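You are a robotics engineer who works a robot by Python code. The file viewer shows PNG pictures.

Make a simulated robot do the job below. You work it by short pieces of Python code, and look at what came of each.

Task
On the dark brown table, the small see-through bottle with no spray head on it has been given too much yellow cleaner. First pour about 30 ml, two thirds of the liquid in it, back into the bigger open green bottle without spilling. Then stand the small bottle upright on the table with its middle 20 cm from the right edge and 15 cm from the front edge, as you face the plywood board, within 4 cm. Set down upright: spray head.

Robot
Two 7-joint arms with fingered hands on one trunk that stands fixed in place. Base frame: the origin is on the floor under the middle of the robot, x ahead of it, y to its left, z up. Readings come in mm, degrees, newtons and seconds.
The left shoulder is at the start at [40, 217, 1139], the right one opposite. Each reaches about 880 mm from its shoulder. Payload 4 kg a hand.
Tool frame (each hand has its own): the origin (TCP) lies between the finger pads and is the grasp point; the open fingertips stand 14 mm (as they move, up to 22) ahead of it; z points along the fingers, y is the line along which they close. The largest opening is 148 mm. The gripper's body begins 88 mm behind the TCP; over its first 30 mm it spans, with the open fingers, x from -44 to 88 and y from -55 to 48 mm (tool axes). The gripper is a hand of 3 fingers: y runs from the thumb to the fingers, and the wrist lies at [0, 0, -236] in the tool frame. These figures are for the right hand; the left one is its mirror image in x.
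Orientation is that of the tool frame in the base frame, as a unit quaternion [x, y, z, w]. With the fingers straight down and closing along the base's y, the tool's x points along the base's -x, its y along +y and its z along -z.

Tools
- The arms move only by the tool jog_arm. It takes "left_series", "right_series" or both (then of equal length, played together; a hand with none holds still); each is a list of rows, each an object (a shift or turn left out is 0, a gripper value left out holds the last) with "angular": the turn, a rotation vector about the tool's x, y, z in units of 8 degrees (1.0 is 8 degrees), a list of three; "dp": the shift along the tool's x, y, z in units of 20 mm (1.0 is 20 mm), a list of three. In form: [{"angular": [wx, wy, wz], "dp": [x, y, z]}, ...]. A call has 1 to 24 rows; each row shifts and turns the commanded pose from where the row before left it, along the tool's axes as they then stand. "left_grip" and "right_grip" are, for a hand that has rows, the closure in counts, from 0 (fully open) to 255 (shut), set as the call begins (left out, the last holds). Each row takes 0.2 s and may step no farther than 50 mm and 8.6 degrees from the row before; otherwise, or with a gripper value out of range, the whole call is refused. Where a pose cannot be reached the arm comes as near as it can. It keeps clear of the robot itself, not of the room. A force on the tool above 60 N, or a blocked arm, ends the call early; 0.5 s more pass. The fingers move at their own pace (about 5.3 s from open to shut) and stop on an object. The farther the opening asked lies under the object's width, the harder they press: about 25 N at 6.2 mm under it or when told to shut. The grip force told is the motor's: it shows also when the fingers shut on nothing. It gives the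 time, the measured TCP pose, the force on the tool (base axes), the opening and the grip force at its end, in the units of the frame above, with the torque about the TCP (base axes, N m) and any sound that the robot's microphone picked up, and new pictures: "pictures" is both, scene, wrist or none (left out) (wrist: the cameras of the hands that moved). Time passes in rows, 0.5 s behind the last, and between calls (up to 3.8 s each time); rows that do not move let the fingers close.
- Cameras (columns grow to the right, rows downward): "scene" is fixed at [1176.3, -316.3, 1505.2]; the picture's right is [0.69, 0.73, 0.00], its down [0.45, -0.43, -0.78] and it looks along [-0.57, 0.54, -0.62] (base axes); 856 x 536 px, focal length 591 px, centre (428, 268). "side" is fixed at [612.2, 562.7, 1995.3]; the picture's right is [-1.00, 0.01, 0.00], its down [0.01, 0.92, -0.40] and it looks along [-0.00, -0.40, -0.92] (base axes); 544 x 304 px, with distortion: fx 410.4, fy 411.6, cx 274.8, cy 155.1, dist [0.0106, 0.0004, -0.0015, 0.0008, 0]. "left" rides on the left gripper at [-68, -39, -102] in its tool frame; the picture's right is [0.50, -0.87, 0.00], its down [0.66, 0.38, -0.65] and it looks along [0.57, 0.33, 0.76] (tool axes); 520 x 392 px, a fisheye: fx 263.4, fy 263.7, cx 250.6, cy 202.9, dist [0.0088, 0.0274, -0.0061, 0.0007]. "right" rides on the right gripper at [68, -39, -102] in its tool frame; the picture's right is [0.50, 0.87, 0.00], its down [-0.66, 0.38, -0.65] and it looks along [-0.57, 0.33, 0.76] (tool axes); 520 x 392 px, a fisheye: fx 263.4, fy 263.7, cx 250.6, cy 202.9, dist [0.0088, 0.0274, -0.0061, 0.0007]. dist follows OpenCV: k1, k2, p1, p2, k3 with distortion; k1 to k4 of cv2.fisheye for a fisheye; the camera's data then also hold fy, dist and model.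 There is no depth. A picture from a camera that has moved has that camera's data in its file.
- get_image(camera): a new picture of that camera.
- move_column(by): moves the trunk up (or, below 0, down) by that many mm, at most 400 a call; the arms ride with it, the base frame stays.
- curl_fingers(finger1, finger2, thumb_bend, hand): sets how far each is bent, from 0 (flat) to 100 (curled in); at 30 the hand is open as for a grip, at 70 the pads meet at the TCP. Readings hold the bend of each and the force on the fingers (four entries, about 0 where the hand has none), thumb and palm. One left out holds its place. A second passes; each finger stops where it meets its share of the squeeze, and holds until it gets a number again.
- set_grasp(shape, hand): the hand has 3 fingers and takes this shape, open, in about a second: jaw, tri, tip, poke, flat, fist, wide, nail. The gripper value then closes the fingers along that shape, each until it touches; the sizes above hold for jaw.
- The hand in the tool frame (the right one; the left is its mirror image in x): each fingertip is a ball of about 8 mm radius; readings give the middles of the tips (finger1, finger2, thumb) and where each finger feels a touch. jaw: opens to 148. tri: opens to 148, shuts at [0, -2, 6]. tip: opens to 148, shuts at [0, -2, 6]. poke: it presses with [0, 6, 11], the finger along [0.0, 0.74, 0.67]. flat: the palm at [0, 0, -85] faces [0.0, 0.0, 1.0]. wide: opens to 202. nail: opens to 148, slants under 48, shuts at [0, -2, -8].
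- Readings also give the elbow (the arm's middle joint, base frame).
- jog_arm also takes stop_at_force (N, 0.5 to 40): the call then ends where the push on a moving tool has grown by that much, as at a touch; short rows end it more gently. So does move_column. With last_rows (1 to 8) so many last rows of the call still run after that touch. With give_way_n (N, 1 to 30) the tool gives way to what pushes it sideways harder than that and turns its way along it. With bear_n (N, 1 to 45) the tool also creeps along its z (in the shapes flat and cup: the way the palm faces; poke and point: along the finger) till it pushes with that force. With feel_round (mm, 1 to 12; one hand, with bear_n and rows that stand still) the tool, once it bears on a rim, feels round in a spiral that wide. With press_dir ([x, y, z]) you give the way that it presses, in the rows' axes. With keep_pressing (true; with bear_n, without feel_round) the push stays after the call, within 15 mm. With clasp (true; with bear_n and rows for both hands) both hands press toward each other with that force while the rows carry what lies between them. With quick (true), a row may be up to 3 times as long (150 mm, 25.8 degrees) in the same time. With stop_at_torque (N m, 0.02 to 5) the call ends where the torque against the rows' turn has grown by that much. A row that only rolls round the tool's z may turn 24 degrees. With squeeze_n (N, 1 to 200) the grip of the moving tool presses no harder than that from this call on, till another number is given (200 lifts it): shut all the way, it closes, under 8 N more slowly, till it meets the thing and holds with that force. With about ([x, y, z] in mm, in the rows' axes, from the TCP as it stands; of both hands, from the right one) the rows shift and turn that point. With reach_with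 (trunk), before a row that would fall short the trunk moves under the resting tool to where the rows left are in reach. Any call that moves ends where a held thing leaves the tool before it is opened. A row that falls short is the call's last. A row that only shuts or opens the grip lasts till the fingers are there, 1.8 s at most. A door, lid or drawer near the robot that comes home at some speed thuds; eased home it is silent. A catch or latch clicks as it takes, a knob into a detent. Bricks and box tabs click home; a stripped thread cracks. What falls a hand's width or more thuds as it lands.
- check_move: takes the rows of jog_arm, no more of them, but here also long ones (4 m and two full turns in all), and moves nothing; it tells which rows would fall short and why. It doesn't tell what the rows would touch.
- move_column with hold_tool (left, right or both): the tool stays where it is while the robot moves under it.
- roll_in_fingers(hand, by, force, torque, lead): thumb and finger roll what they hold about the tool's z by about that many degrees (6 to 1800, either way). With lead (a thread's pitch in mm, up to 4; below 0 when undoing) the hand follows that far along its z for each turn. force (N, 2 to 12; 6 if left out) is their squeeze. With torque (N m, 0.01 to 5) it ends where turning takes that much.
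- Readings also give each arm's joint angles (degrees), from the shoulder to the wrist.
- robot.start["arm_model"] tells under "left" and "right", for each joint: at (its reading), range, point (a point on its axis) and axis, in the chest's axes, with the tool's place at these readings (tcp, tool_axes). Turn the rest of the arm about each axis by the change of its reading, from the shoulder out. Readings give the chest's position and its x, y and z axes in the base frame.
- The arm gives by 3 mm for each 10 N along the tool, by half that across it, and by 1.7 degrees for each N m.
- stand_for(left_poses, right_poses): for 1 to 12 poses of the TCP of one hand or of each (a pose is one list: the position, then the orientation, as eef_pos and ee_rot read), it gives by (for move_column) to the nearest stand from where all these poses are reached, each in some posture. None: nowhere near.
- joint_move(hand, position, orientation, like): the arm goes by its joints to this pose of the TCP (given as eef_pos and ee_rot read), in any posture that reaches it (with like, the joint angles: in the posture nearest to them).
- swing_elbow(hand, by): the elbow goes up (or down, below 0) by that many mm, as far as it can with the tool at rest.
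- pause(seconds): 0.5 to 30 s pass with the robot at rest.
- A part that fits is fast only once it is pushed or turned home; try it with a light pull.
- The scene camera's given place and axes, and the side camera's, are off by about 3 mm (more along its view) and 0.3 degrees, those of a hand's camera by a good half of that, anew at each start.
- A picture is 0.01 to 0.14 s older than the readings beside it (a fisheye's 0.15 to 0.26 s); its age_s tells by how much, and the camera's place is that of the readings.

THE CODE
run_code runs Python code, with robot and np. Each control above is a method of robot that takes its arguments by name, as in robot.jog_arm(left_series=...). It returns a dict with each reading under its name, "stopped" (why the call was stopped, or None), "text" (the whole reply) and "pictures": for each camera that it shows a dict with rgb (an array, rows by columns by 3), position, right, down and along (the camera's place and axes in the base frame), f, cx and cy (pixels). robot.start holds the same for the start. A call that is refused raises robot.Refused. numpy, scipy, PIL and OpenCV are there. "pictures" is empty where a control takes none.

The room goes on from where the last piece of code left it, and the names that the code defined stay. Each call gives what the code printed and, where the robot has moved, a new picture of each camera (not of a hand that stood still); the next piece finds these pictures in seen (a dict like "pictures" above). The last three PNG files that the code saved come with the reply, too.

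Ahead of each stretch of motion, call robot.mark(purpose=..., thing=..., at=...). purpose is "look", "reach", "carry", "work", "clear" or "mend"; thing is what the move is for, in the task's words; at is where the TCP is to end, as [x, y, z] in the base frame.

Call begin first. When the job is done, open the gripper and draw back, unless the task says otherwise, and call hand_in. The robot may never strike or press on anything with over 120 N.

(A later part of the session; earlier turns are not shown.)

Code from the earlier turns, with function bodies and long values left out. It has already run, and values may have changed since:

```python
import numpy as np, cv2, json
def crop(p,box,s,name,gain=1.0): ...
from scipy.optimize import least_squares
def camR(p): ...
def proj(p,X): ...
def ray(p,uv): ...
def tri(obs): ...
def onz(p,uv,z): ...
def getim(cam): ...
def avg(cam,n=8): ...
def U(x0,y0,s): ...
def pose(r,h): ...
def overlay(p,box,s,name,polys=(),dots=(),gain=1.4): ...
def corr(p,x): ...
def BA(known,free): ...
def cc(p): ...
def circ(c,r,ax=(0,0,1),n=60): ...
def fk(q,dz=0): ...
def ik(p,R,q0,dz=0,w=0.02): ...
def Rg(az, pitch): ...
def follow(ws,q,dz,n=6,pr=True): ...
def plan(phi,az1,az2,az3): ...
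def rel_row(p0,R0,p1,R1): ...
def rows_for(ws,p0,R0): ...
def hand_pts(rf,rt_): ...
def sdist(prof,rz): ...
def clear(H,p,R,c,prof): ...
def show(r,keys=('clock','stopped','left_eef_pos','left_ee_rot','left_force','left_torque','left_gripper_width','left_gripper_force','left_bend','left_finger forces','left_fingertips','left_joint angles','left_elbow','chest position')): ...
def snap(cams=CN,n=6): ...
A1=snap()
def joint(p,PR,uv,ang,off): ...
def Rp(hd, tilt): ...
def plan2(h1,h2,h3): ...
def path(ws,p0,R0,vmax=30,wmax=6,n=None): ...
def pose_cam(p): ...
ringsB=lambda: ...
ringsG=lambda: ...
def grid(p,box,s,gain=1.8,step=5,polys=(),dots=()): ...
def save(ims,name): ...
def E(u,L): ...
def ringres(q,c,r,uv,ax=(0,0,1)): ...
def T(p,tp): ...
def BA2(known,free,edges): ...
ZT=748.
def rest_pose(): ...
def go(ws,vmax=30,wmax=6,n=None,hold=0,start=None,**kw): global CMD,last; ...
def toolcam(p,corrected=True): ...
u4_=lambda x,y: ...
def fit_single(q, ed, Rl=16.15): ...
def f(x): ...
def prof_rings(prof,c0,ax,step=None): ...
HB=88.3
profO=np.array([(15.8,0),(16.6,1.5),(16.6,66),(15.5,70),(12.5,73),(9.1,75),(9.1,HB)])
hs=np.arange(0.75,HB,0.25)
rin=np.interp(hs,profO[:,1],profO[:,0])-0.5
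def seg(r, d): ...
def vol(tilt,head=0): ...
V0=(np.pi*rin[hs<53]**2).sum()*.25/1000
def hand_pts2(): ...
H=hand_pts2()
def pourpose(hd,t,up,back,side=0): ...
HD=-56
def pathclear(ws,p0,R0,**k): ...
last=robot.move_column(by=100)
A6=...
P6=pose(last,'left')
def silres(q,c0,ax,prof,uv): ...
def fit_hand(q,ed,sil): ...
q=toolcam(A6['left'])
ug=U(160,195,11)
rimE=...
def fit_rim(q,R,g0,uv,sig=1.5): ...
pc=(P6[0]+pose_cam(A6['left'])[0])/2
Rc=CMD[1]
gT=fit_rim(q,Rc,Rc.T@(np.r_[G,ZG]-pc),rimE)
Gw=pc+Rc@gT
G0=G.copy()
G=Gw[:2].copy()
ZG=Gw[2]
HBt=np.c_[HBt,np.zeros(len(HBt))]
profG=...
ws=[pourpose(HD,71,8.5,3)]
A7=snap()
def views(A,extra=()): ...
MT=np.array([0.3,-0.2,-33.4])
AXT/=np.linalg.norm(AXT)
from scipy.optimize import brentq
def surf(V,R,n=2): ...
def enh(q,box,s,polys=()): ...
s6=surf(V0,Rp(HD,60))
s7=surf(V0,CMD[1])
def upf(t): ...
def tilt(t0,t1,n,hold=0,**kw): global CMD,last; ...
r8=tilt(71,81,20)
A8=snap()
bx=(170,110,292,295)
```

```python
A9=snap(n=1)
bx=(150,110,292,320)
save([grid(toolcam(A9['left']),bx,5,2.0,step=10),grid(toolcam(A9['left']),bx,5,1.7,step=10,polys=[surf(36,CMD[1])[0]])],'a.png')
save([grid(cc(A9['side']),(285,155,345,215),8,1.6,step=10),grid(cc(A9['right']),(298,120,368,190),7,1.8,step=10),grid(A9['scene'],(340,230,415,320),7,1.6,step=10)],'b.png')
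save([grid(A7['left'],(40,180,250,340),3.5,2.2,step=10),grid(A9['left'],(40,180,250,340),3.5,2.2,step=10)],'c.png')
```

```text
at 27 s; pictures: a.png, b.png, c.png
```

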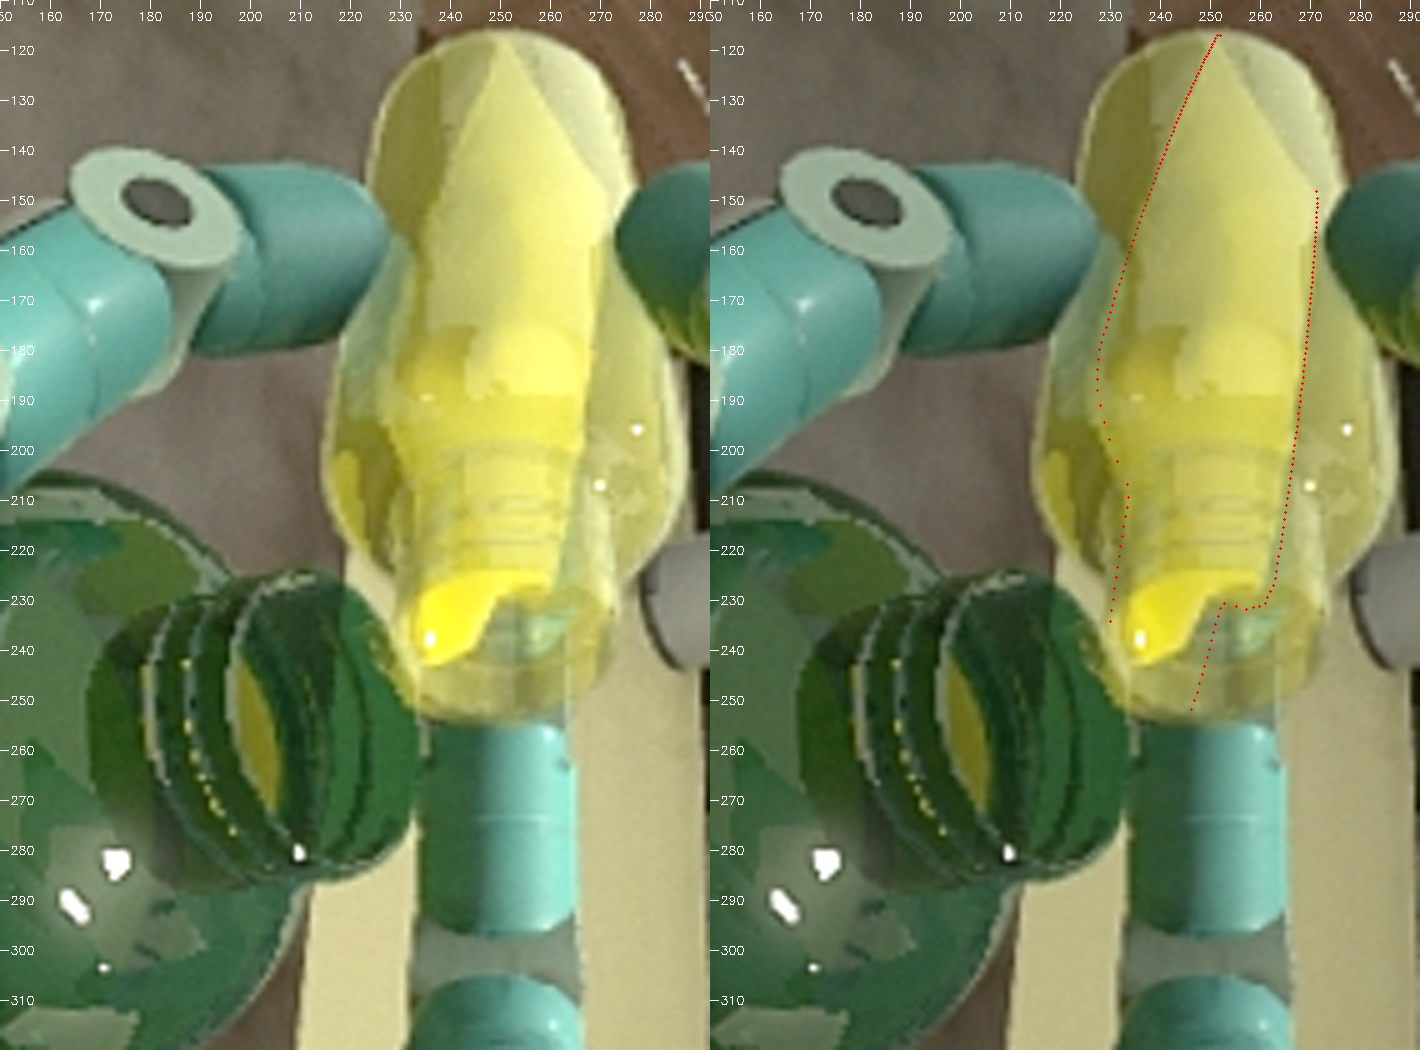

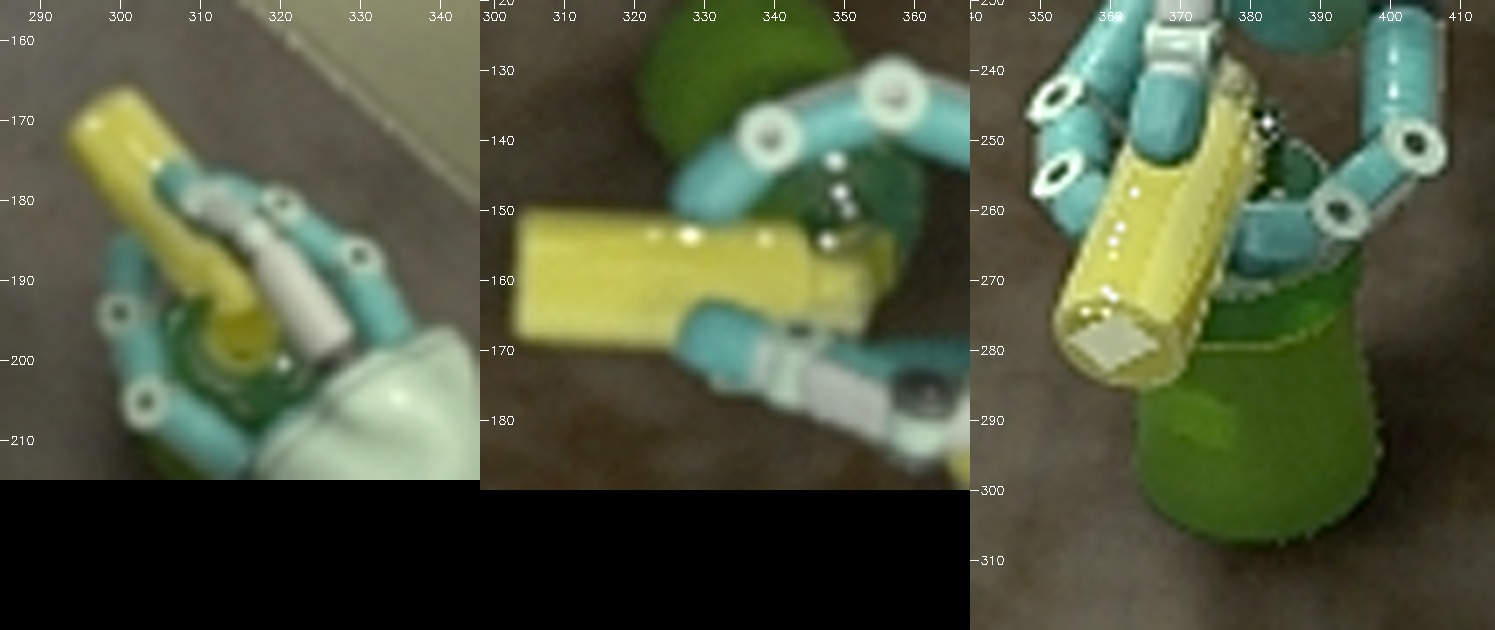

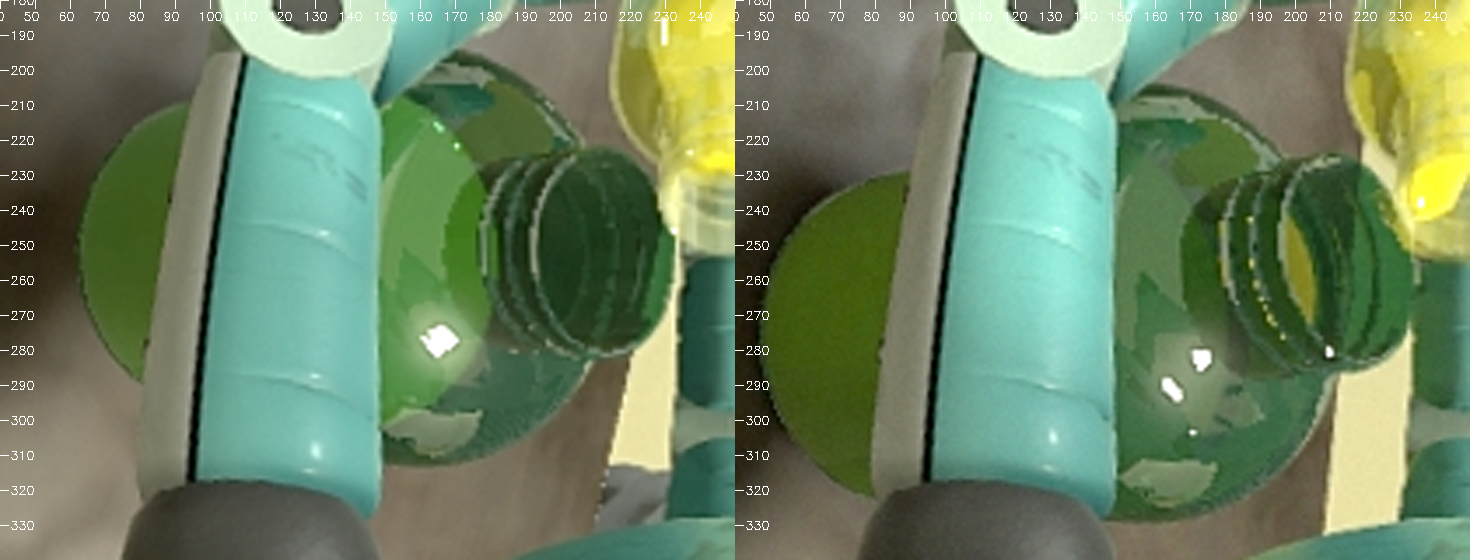

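```python
A9=snap(n=8)
bx=(355,255,405,315)
save([grid(A1['scene'],bx,10,2.2),grid(A7['scene'],bx,10,2.2),grid(A9['scene'],bx,10,2.2)],'a.png')
for A in (A1,A7,A9): print(A['scene']['rgb'][274:285,378:384,1].mean(1).round(0))
bx=(145,205,245,305)
save([grid(r8['pictures']['left'],bx,7.5,3.2,step=10),grid(A9['left'],bx,7.5,3.2,step=10)],'b.png')
bx=(300,182,332,214)
save([grid(A7['side'],bx,15,1.8),grid(A8['side'],bx,15,1.8),grid(A9['side'],bx,15,1.8)],'c.png')
```

```text
[50. 49. 50. 49. 49. 43. 55. 43. 43. 44. 44.]
[49. 49. 49. 49. 49. 43. 55. 43. 43. 43. 44.]
[33. 33. 34. 34. 32. 53. 35. 38. 38. 38. 38.]
at 27 s; pictures: a.png, b.png, c.png
```

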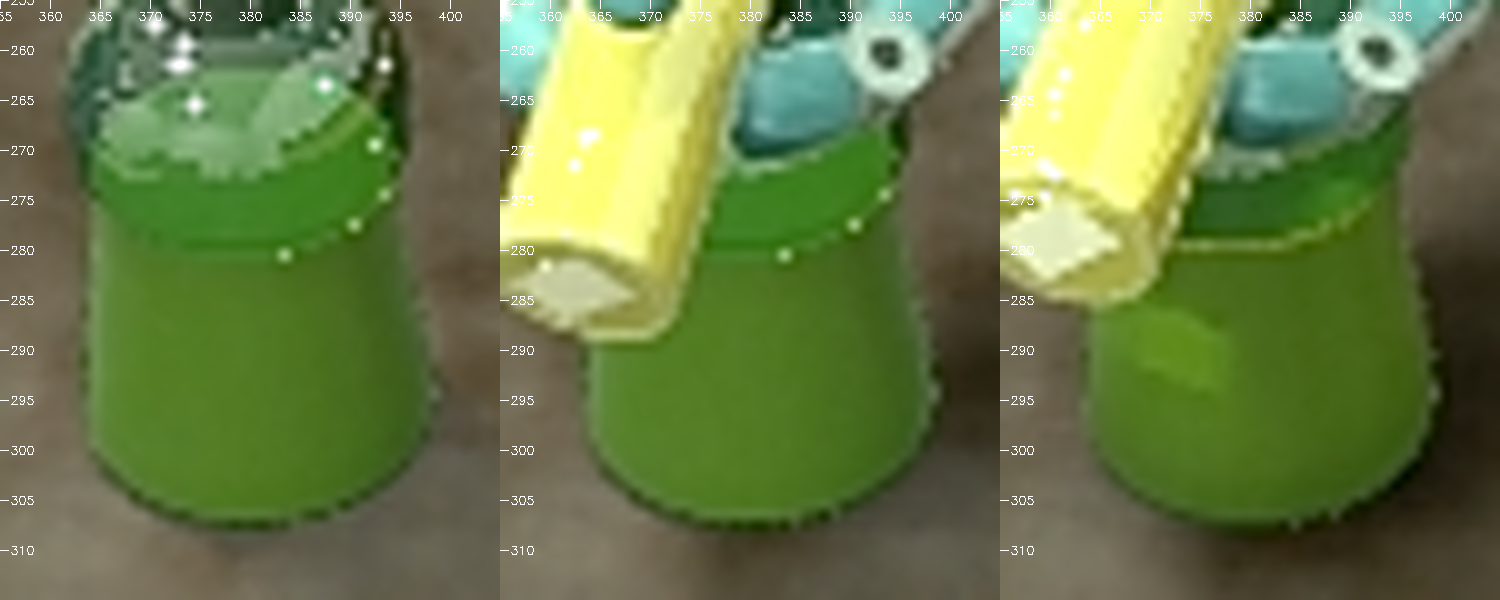

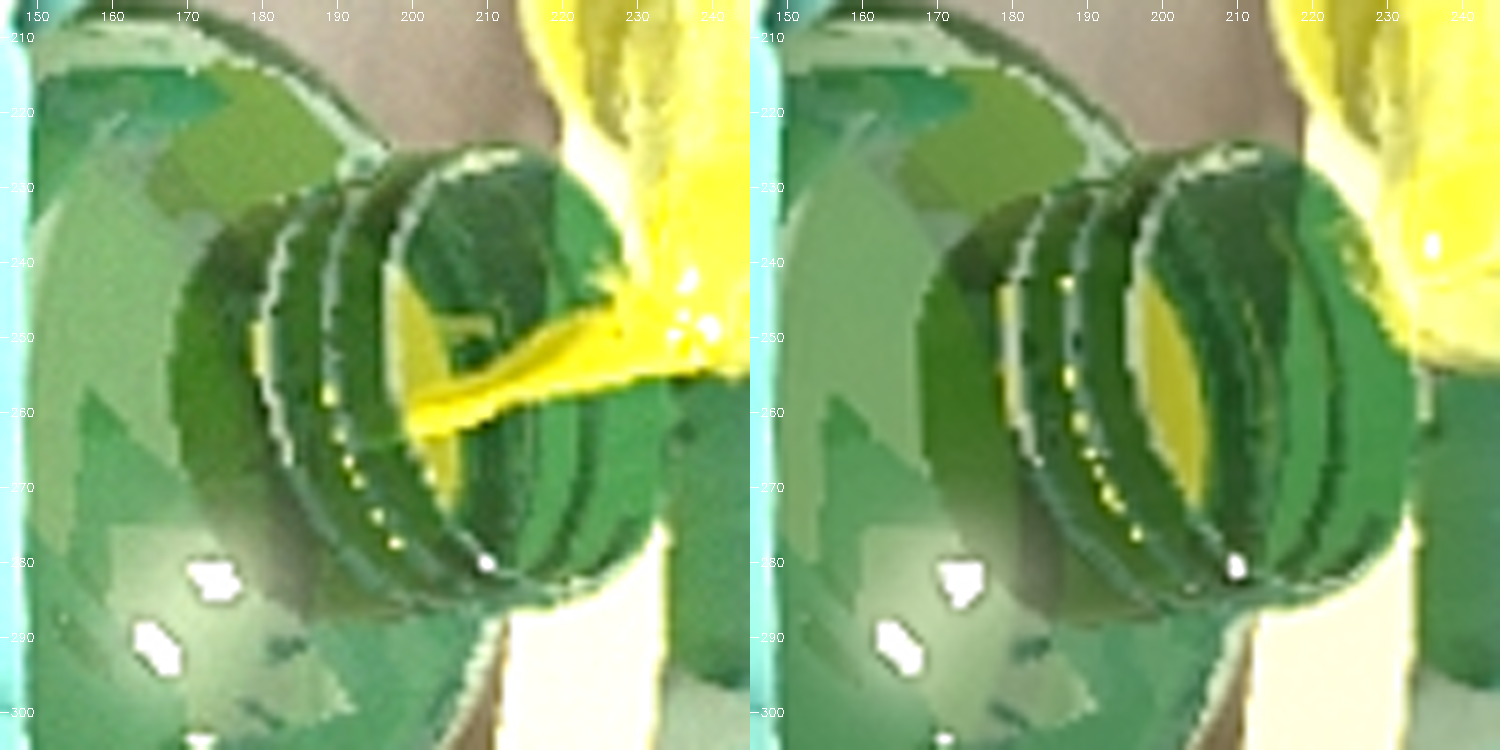

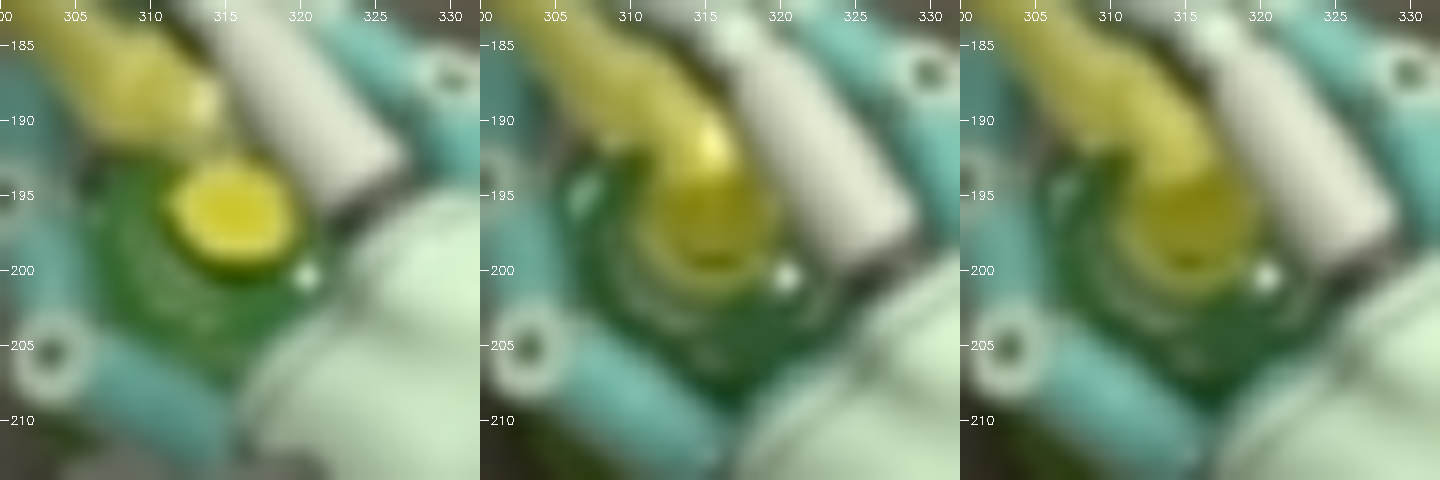

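```python
def gl(A,R,rim,levels):
    q=toolcam(A['left']); upT=R.T@[0,0,1]
    return [circ(rim-upT*(866-z),r,upT,n=120) for z,r in levels]
R7=Rp(HD,71); R9=Rp(HD,81)
u7_=U(150,105,5); u9_=lambda x,y:U(145,205,7.5)(x-750,y)
rim7=fit_rim(toolcam(A7['left']),R7,R7.T@(np.r_[G,ZG]-pourpose(HD,71,8.5,3)[0]),E(u7_,[(218,730),(235,650),(310,590),(375,630),(412,760),(385,845),(318,880),(250,835)]))
rim9=fit_rim(toolcam(A9['left']),R9,R9.T@(np.r_[G,ZG]-CMD[0]),E(u9_,[(1142,290),(1165,205),(1245,155),(1350,210),(1420,420),(1390,545),(1300,592),(1200,515),(1160,420)]))
for rim,R in ((rim7,R7),(rim9,R9)): print('lip-rim',R@(MT+[0,9.1,0]-rim))
bx=(140,190,240,335)
save([grid(toolcam(A7['left']),bx,7,2.6,step=10,polys=gl(A7,R7,rim7,[(809.8,28.8),(866,12.4)])),grid(toolcam(A9['left']),bx,7,3.2,step=10,polys=gl(A9,R9,rim9,[(812.5,29.2),(866,12.4),(851,13.5)]))],'a.png')
save([enh(A7['left'],(148,190,215,335),7),enh(A9['left'],(148,190,208,335),7),enh(r8['pictures']['left'],(148,190,208,335),7)],'b.png')
bx=(208,110,292,258)
save([enh(toolcam(A9['left']),bx,8),enh(toolcam(A9['left']),bx,8,[surf(34.5,R9)[0]])],'c.png')
```

```text
[-0.1  0.   0.7 -1.1 -0.4  0.6  0.1 -0.7  0.  -0.2  0.5 -0.6] [  0.34  17.64 -32.76  12.22]
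[ 0.5  0.9 -0.8  0.2  0.2  0.   0.1 -0.2 -0.8 -0.2  0.1  0.3 -0.1] [ -0.07  15.75 -34.9   12.38]
lip-rim [ 1.29 -1.84  8.47]
lip-rim [ 1.13 -2.32  6.53]
at 27 s; pictures: a.png, b.png, c.png
```

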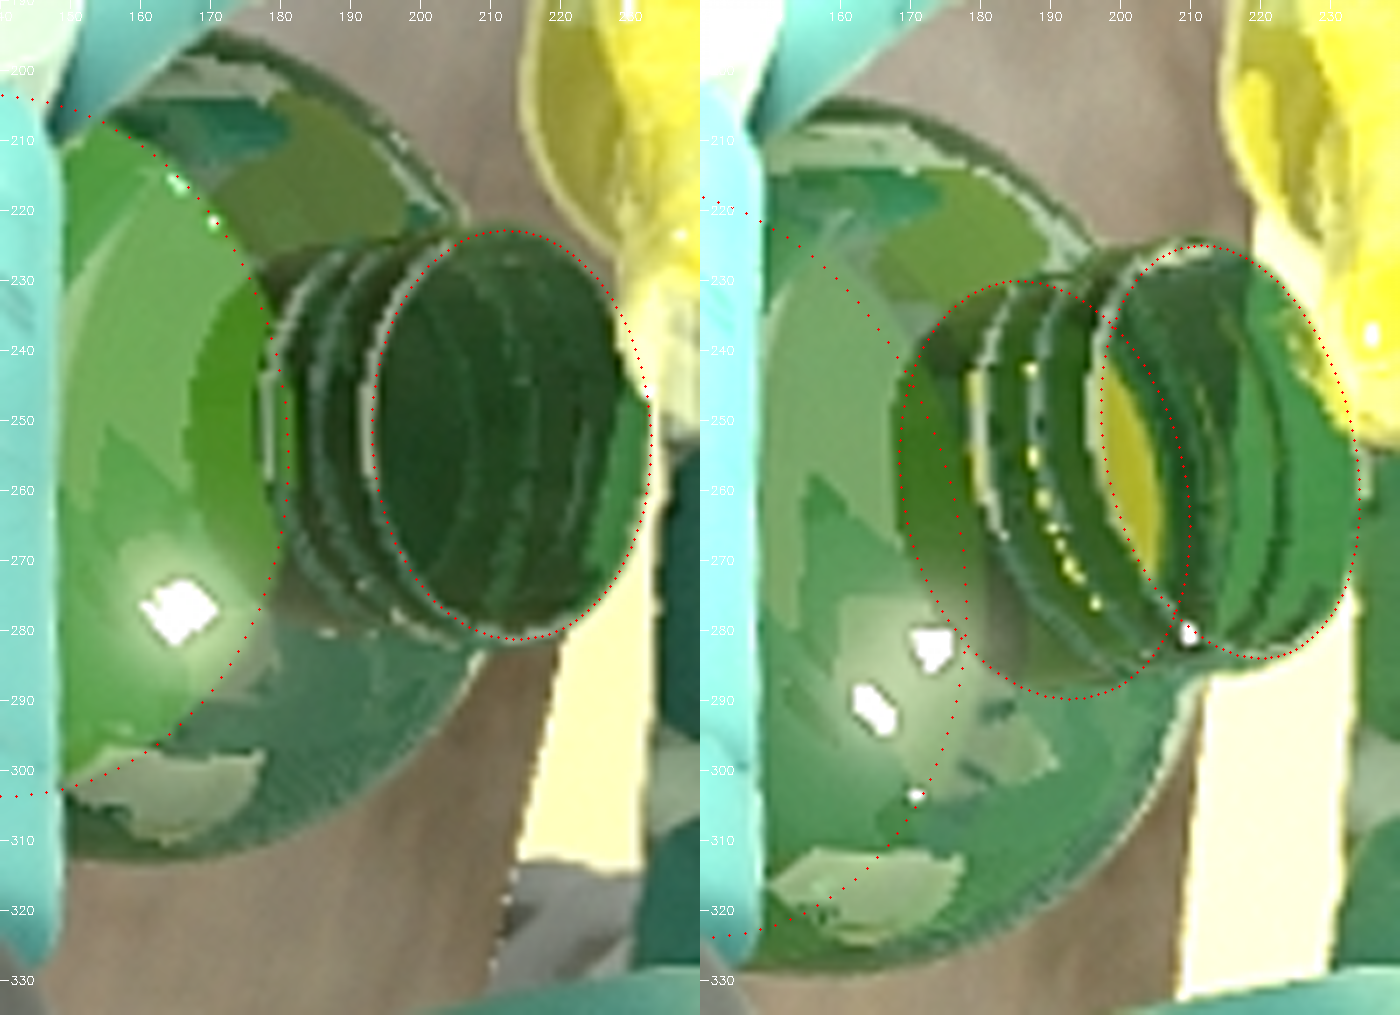

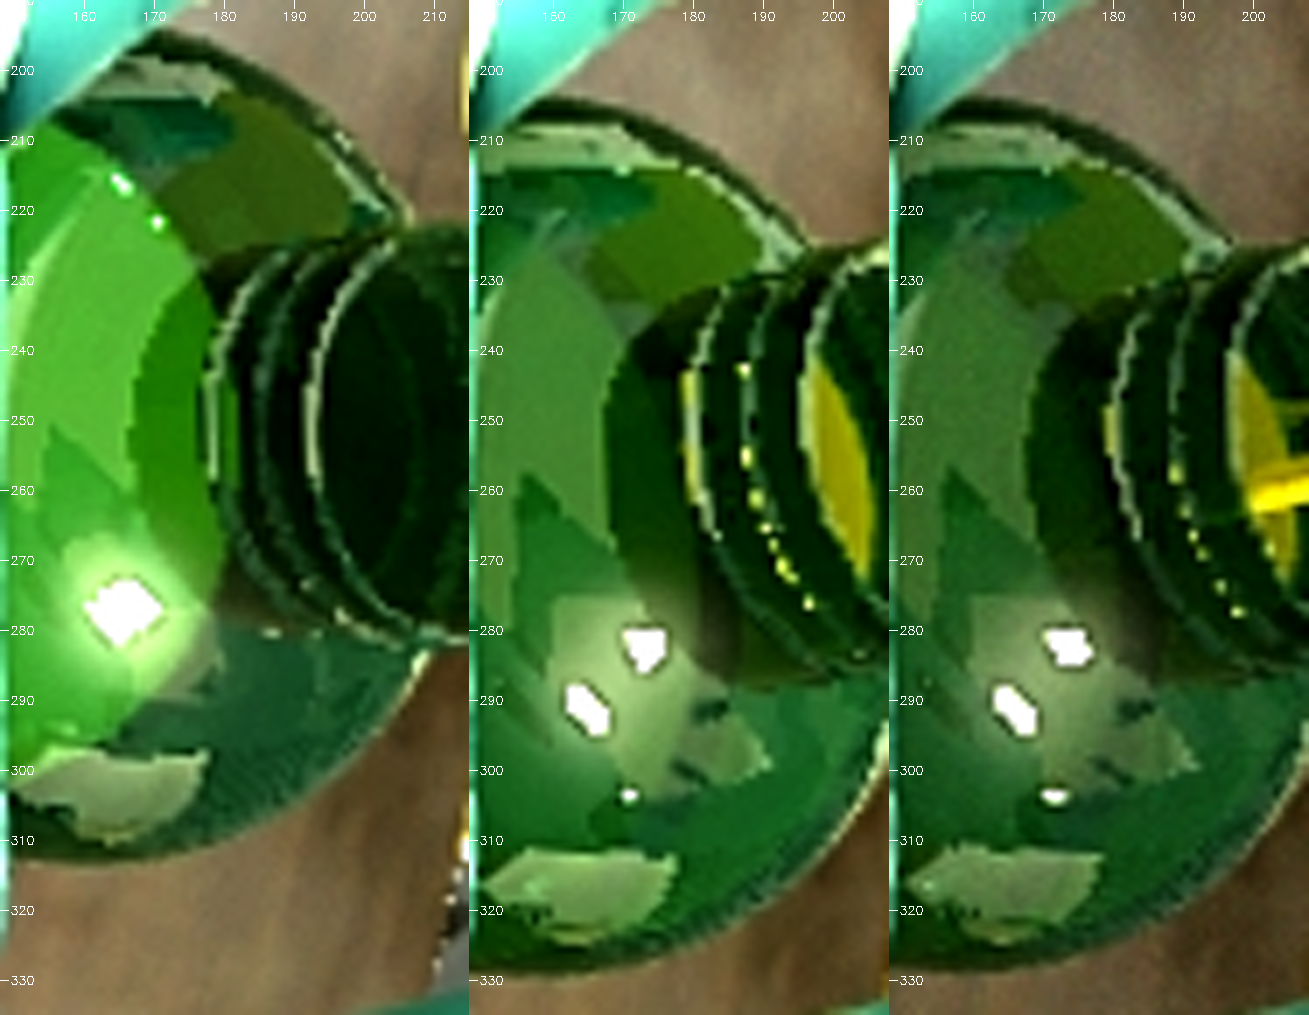

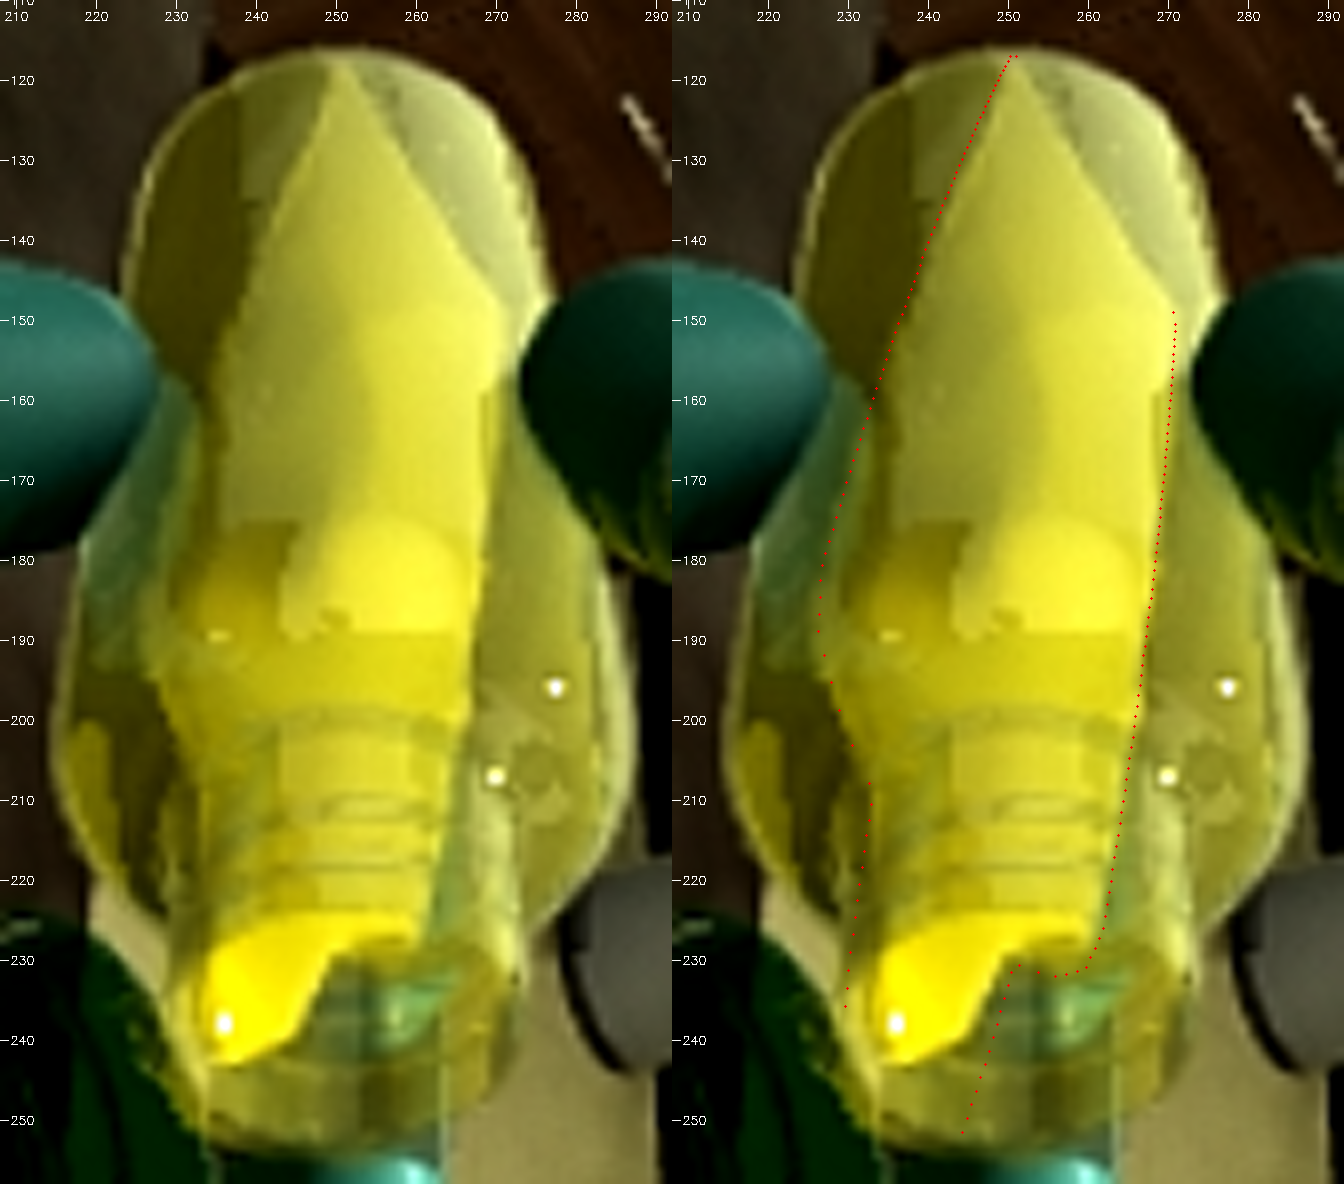

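```python
hd_=surf(34.5,R9)[1]; print(hd_,[(t,round(vol(t-0.69,hd_),1)) for t in (88,89,90,90.5,91,92)])
r10=tilt(81,90.6,24)
last=robot.pause(seconds=2.5)
A10=snap(n=1)
bx=(170,110,292,295)
save([grid(toolcam(r10['pictures']['left']),bx,6,1.7,step=10),grid(toolcam(A10['left']),bx,6,1.7,step=10,polys=[surf(14.2,CMD[1])[0]])],'c.png')
```

```text
1.9395772916011467 [(88, np.float64(19.7)), (89, np.float64(17.7)), (90, np.float64(15.7)), (90.5, np.float64(14.7)), (91, np.float64(13.7)), (92, np.float64(11.9))]
clock: 32.5
left_eef_pos: [514.5, 166.1, 881.4]
left_ee_rot: [0.205, -0.673, 0.678, -0.211]
left_force: [0.7, -0.6, 0.1]
left_torque: [0.01, -0.05, 0.01]
left_gripper_width: 29.3
left_gripper_force: 11.8
left_shape: jaw
left_bend: [63.0, 63.0, 62.0]
left_finger forces: [10.4, 11.4, 0.1, 0.0, 10.7, 0.0]
left_fingertips: [[-17.1, 11.0, 5.8], [18.2, 10.7, 5.0], [-0.3, -21.7, 4.9]]
left_touch: [[-14.1, 9.7, 6.2], [13.8, 6.8, 5.7], [-0.5, -16.5, 4.7]]
left_joint angles: [11.7, 45.0, -20.3, 108.3, -68.3, 34.2, -80.1]
left_elbow: [123.1, 467.2, 853.8]
left joints allow a turn about the tool's z of: [90.0, -360.0]
trunk travel left (down, up): [-280.0, 226.0]
chest position: [4.3, 0.4, 1109.1]
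chest axes: [[1.0, 0.0, -0.0038], [0.0, 1.0, -0.0012], [0.0038, 0.0012, 1.0]]
miss [-1.06  1.16 -0.26] tool tilt 90.53049697753029
at 35 s; pictures: scene, left, side, c.png
```

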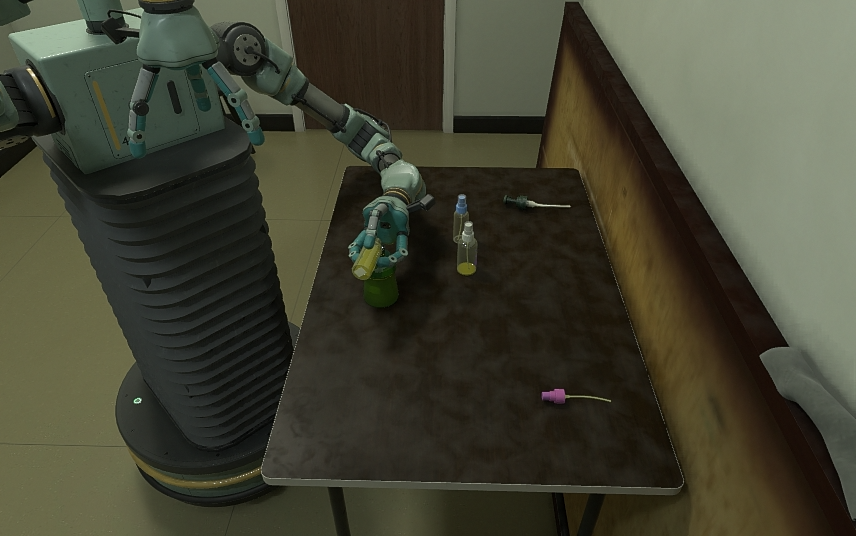

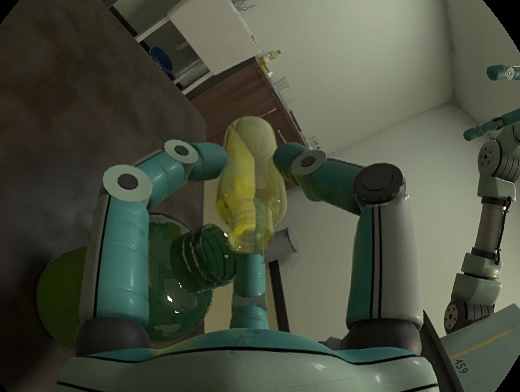

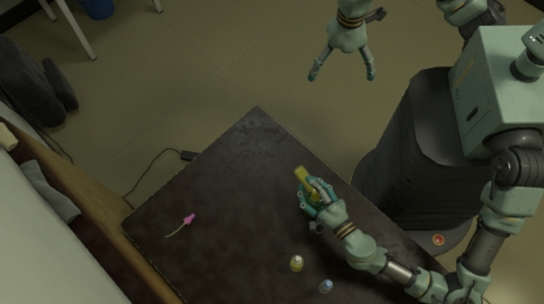

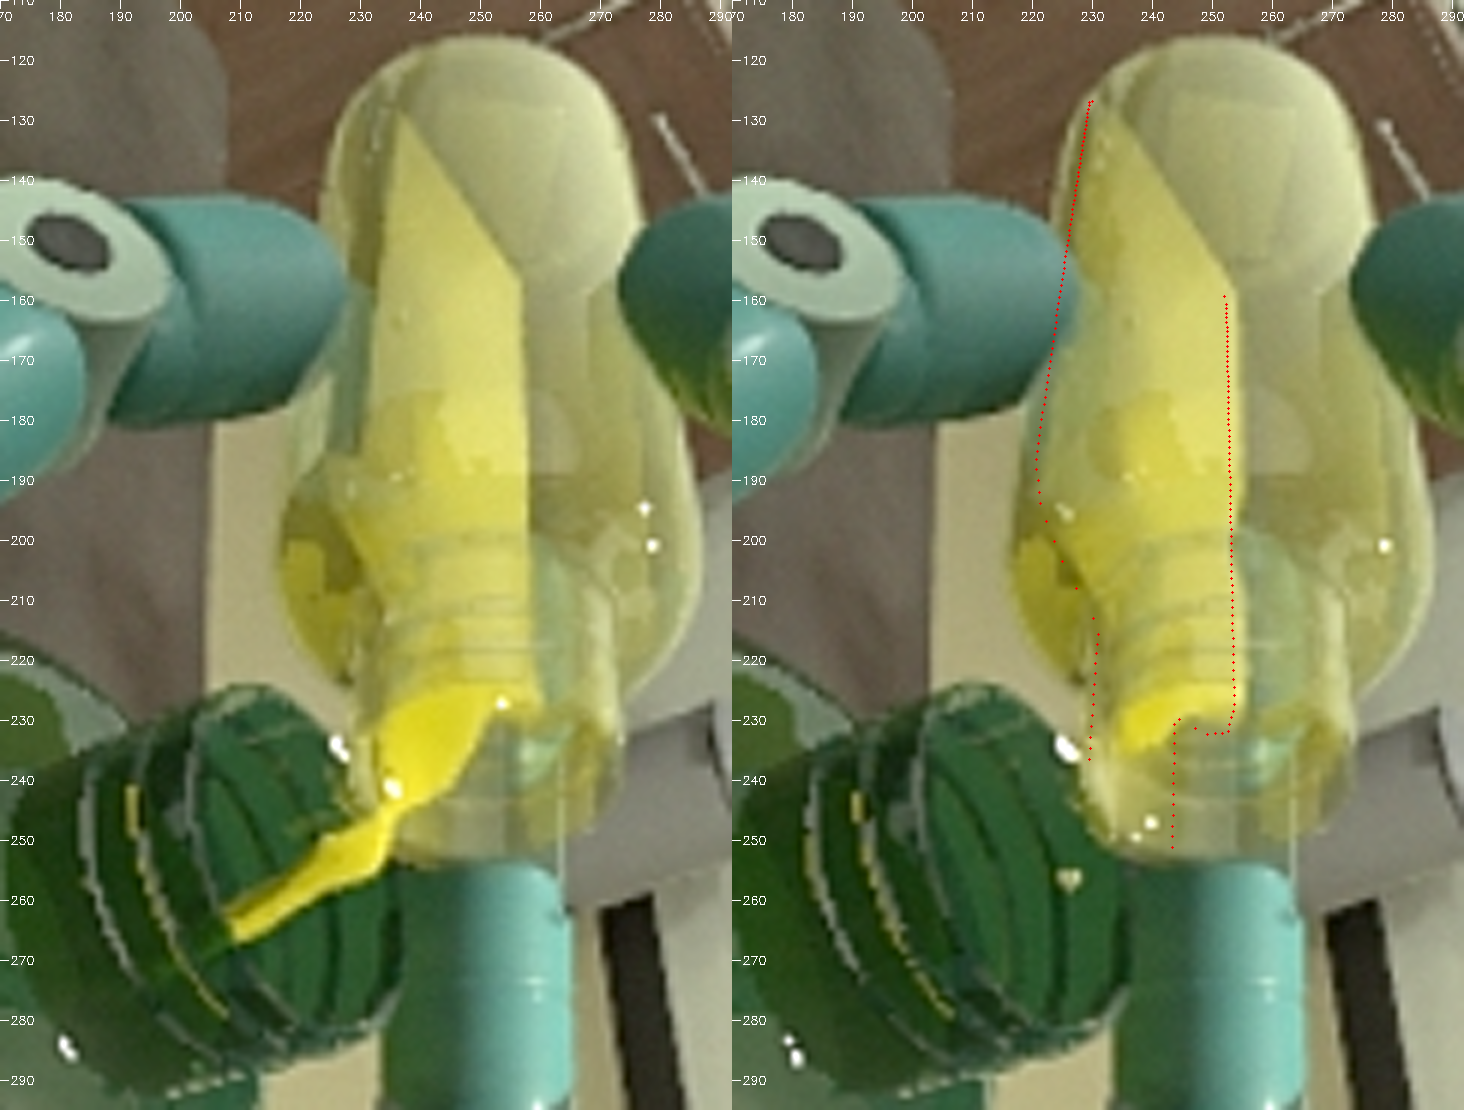

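```python
A10=snap(n=8); R10=CMD[1]
q=toolcam(A10['left'])
def far_edge(A,rows,x0,x1):
    im=A['left']['rgb']; yb=im[...,0]-im[...,2]; out=[]
    for y in rows:
        v=yb[y-2:y+3,x0:x1].mean(0); g_=np.maximum(-np.diff(v),0); i=g_.argmax(); j=np.arange(max(i-2,0),min(i+3,len(g_))); out.append(x0+1+(g_[j]*j).sum()/g_[j].sum())
    return np.array(out)
def far_model(V,R,rows):
    s=surf(V,R,1)[0]; uv=proj(q,s); n=len(uv)//2; a_,b_=uv[:n],uv[n:]; f_=a_ if a_[:,0].mean()>b_[:,0].mean() else b_
    f_=f_[:125]; return np.interp(np.array(rows)+.5,f_[:,1],f_[:,0])
rows=[165,172,180,195,205,214]
print('81deg',far_edge(A9,rows,258,276)); [print(V,far_model(V,R9,rows)) for V in (33,34.5,36)]
print('now',far_edge(A10,rows,246,264)); [print(V,far_model(V,R10,rows)) for V in (14,15,16,17)]
ux=lambda x,y:U(170,110,6)(x-732,y)
rim10=R10.T@(np.r_[G,ZG]-CMD[0])+(rim9-R9.T@(np.r_[G,ZG]-pourpose(HD,81,upf(81),3)[0]))
bx=(140,205,245,345)
save([grid(q,bx,7,3.4,step=10),grid(q,bx,7,3.4,step=10,polys=gl(A10,R10,rim10,[(819.5,30.3),(866,12.4)]))],'a.png')
bx=(355,255,405,315)
save([grid(cc(A1['scene']),bx,10,2.2,polys=[circ([*G0,809.8],28.6)]),grid(cc(A9['scene']),bx,10,2.2,polys=[circ([*G0,812.5],29)]),grid(cc(A10['scene']),bx,10,2.2,polys=[circ([*G0,819.5],30.1)])],'b.png')
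bx=(208,110,292,258)
save([enh(q,bx,8),enh(q,bx,8,[surf(16,R10)[0]])],'c.png')
```

```text
81deg [271.04 269.26 268.36 266.2  264.25 263.26]
33 [269.23 268.52 267.61 265.65 264.17 262.74]
34.5 [269.88 269.23 268.38 266.54 265.14 263.79]
36 [270.51 269.92 269.13 267.41 266.1  264.82]
now [254.34 254.38 254.85 254.26 254.13 255.23]
14 [252.38 252.52 252.67 252.95 253.13 253.3 ]
15 [253.1  253.26 253.45 253.79 254.01 254.21]
16 [253.79 253.98 254.2  254.6  254.87 255.1 ]
17 [254.46 254.69 254.93 255.39 255.69 255.96]
at 35 s; pictures: a.png, b.png, c.png
```

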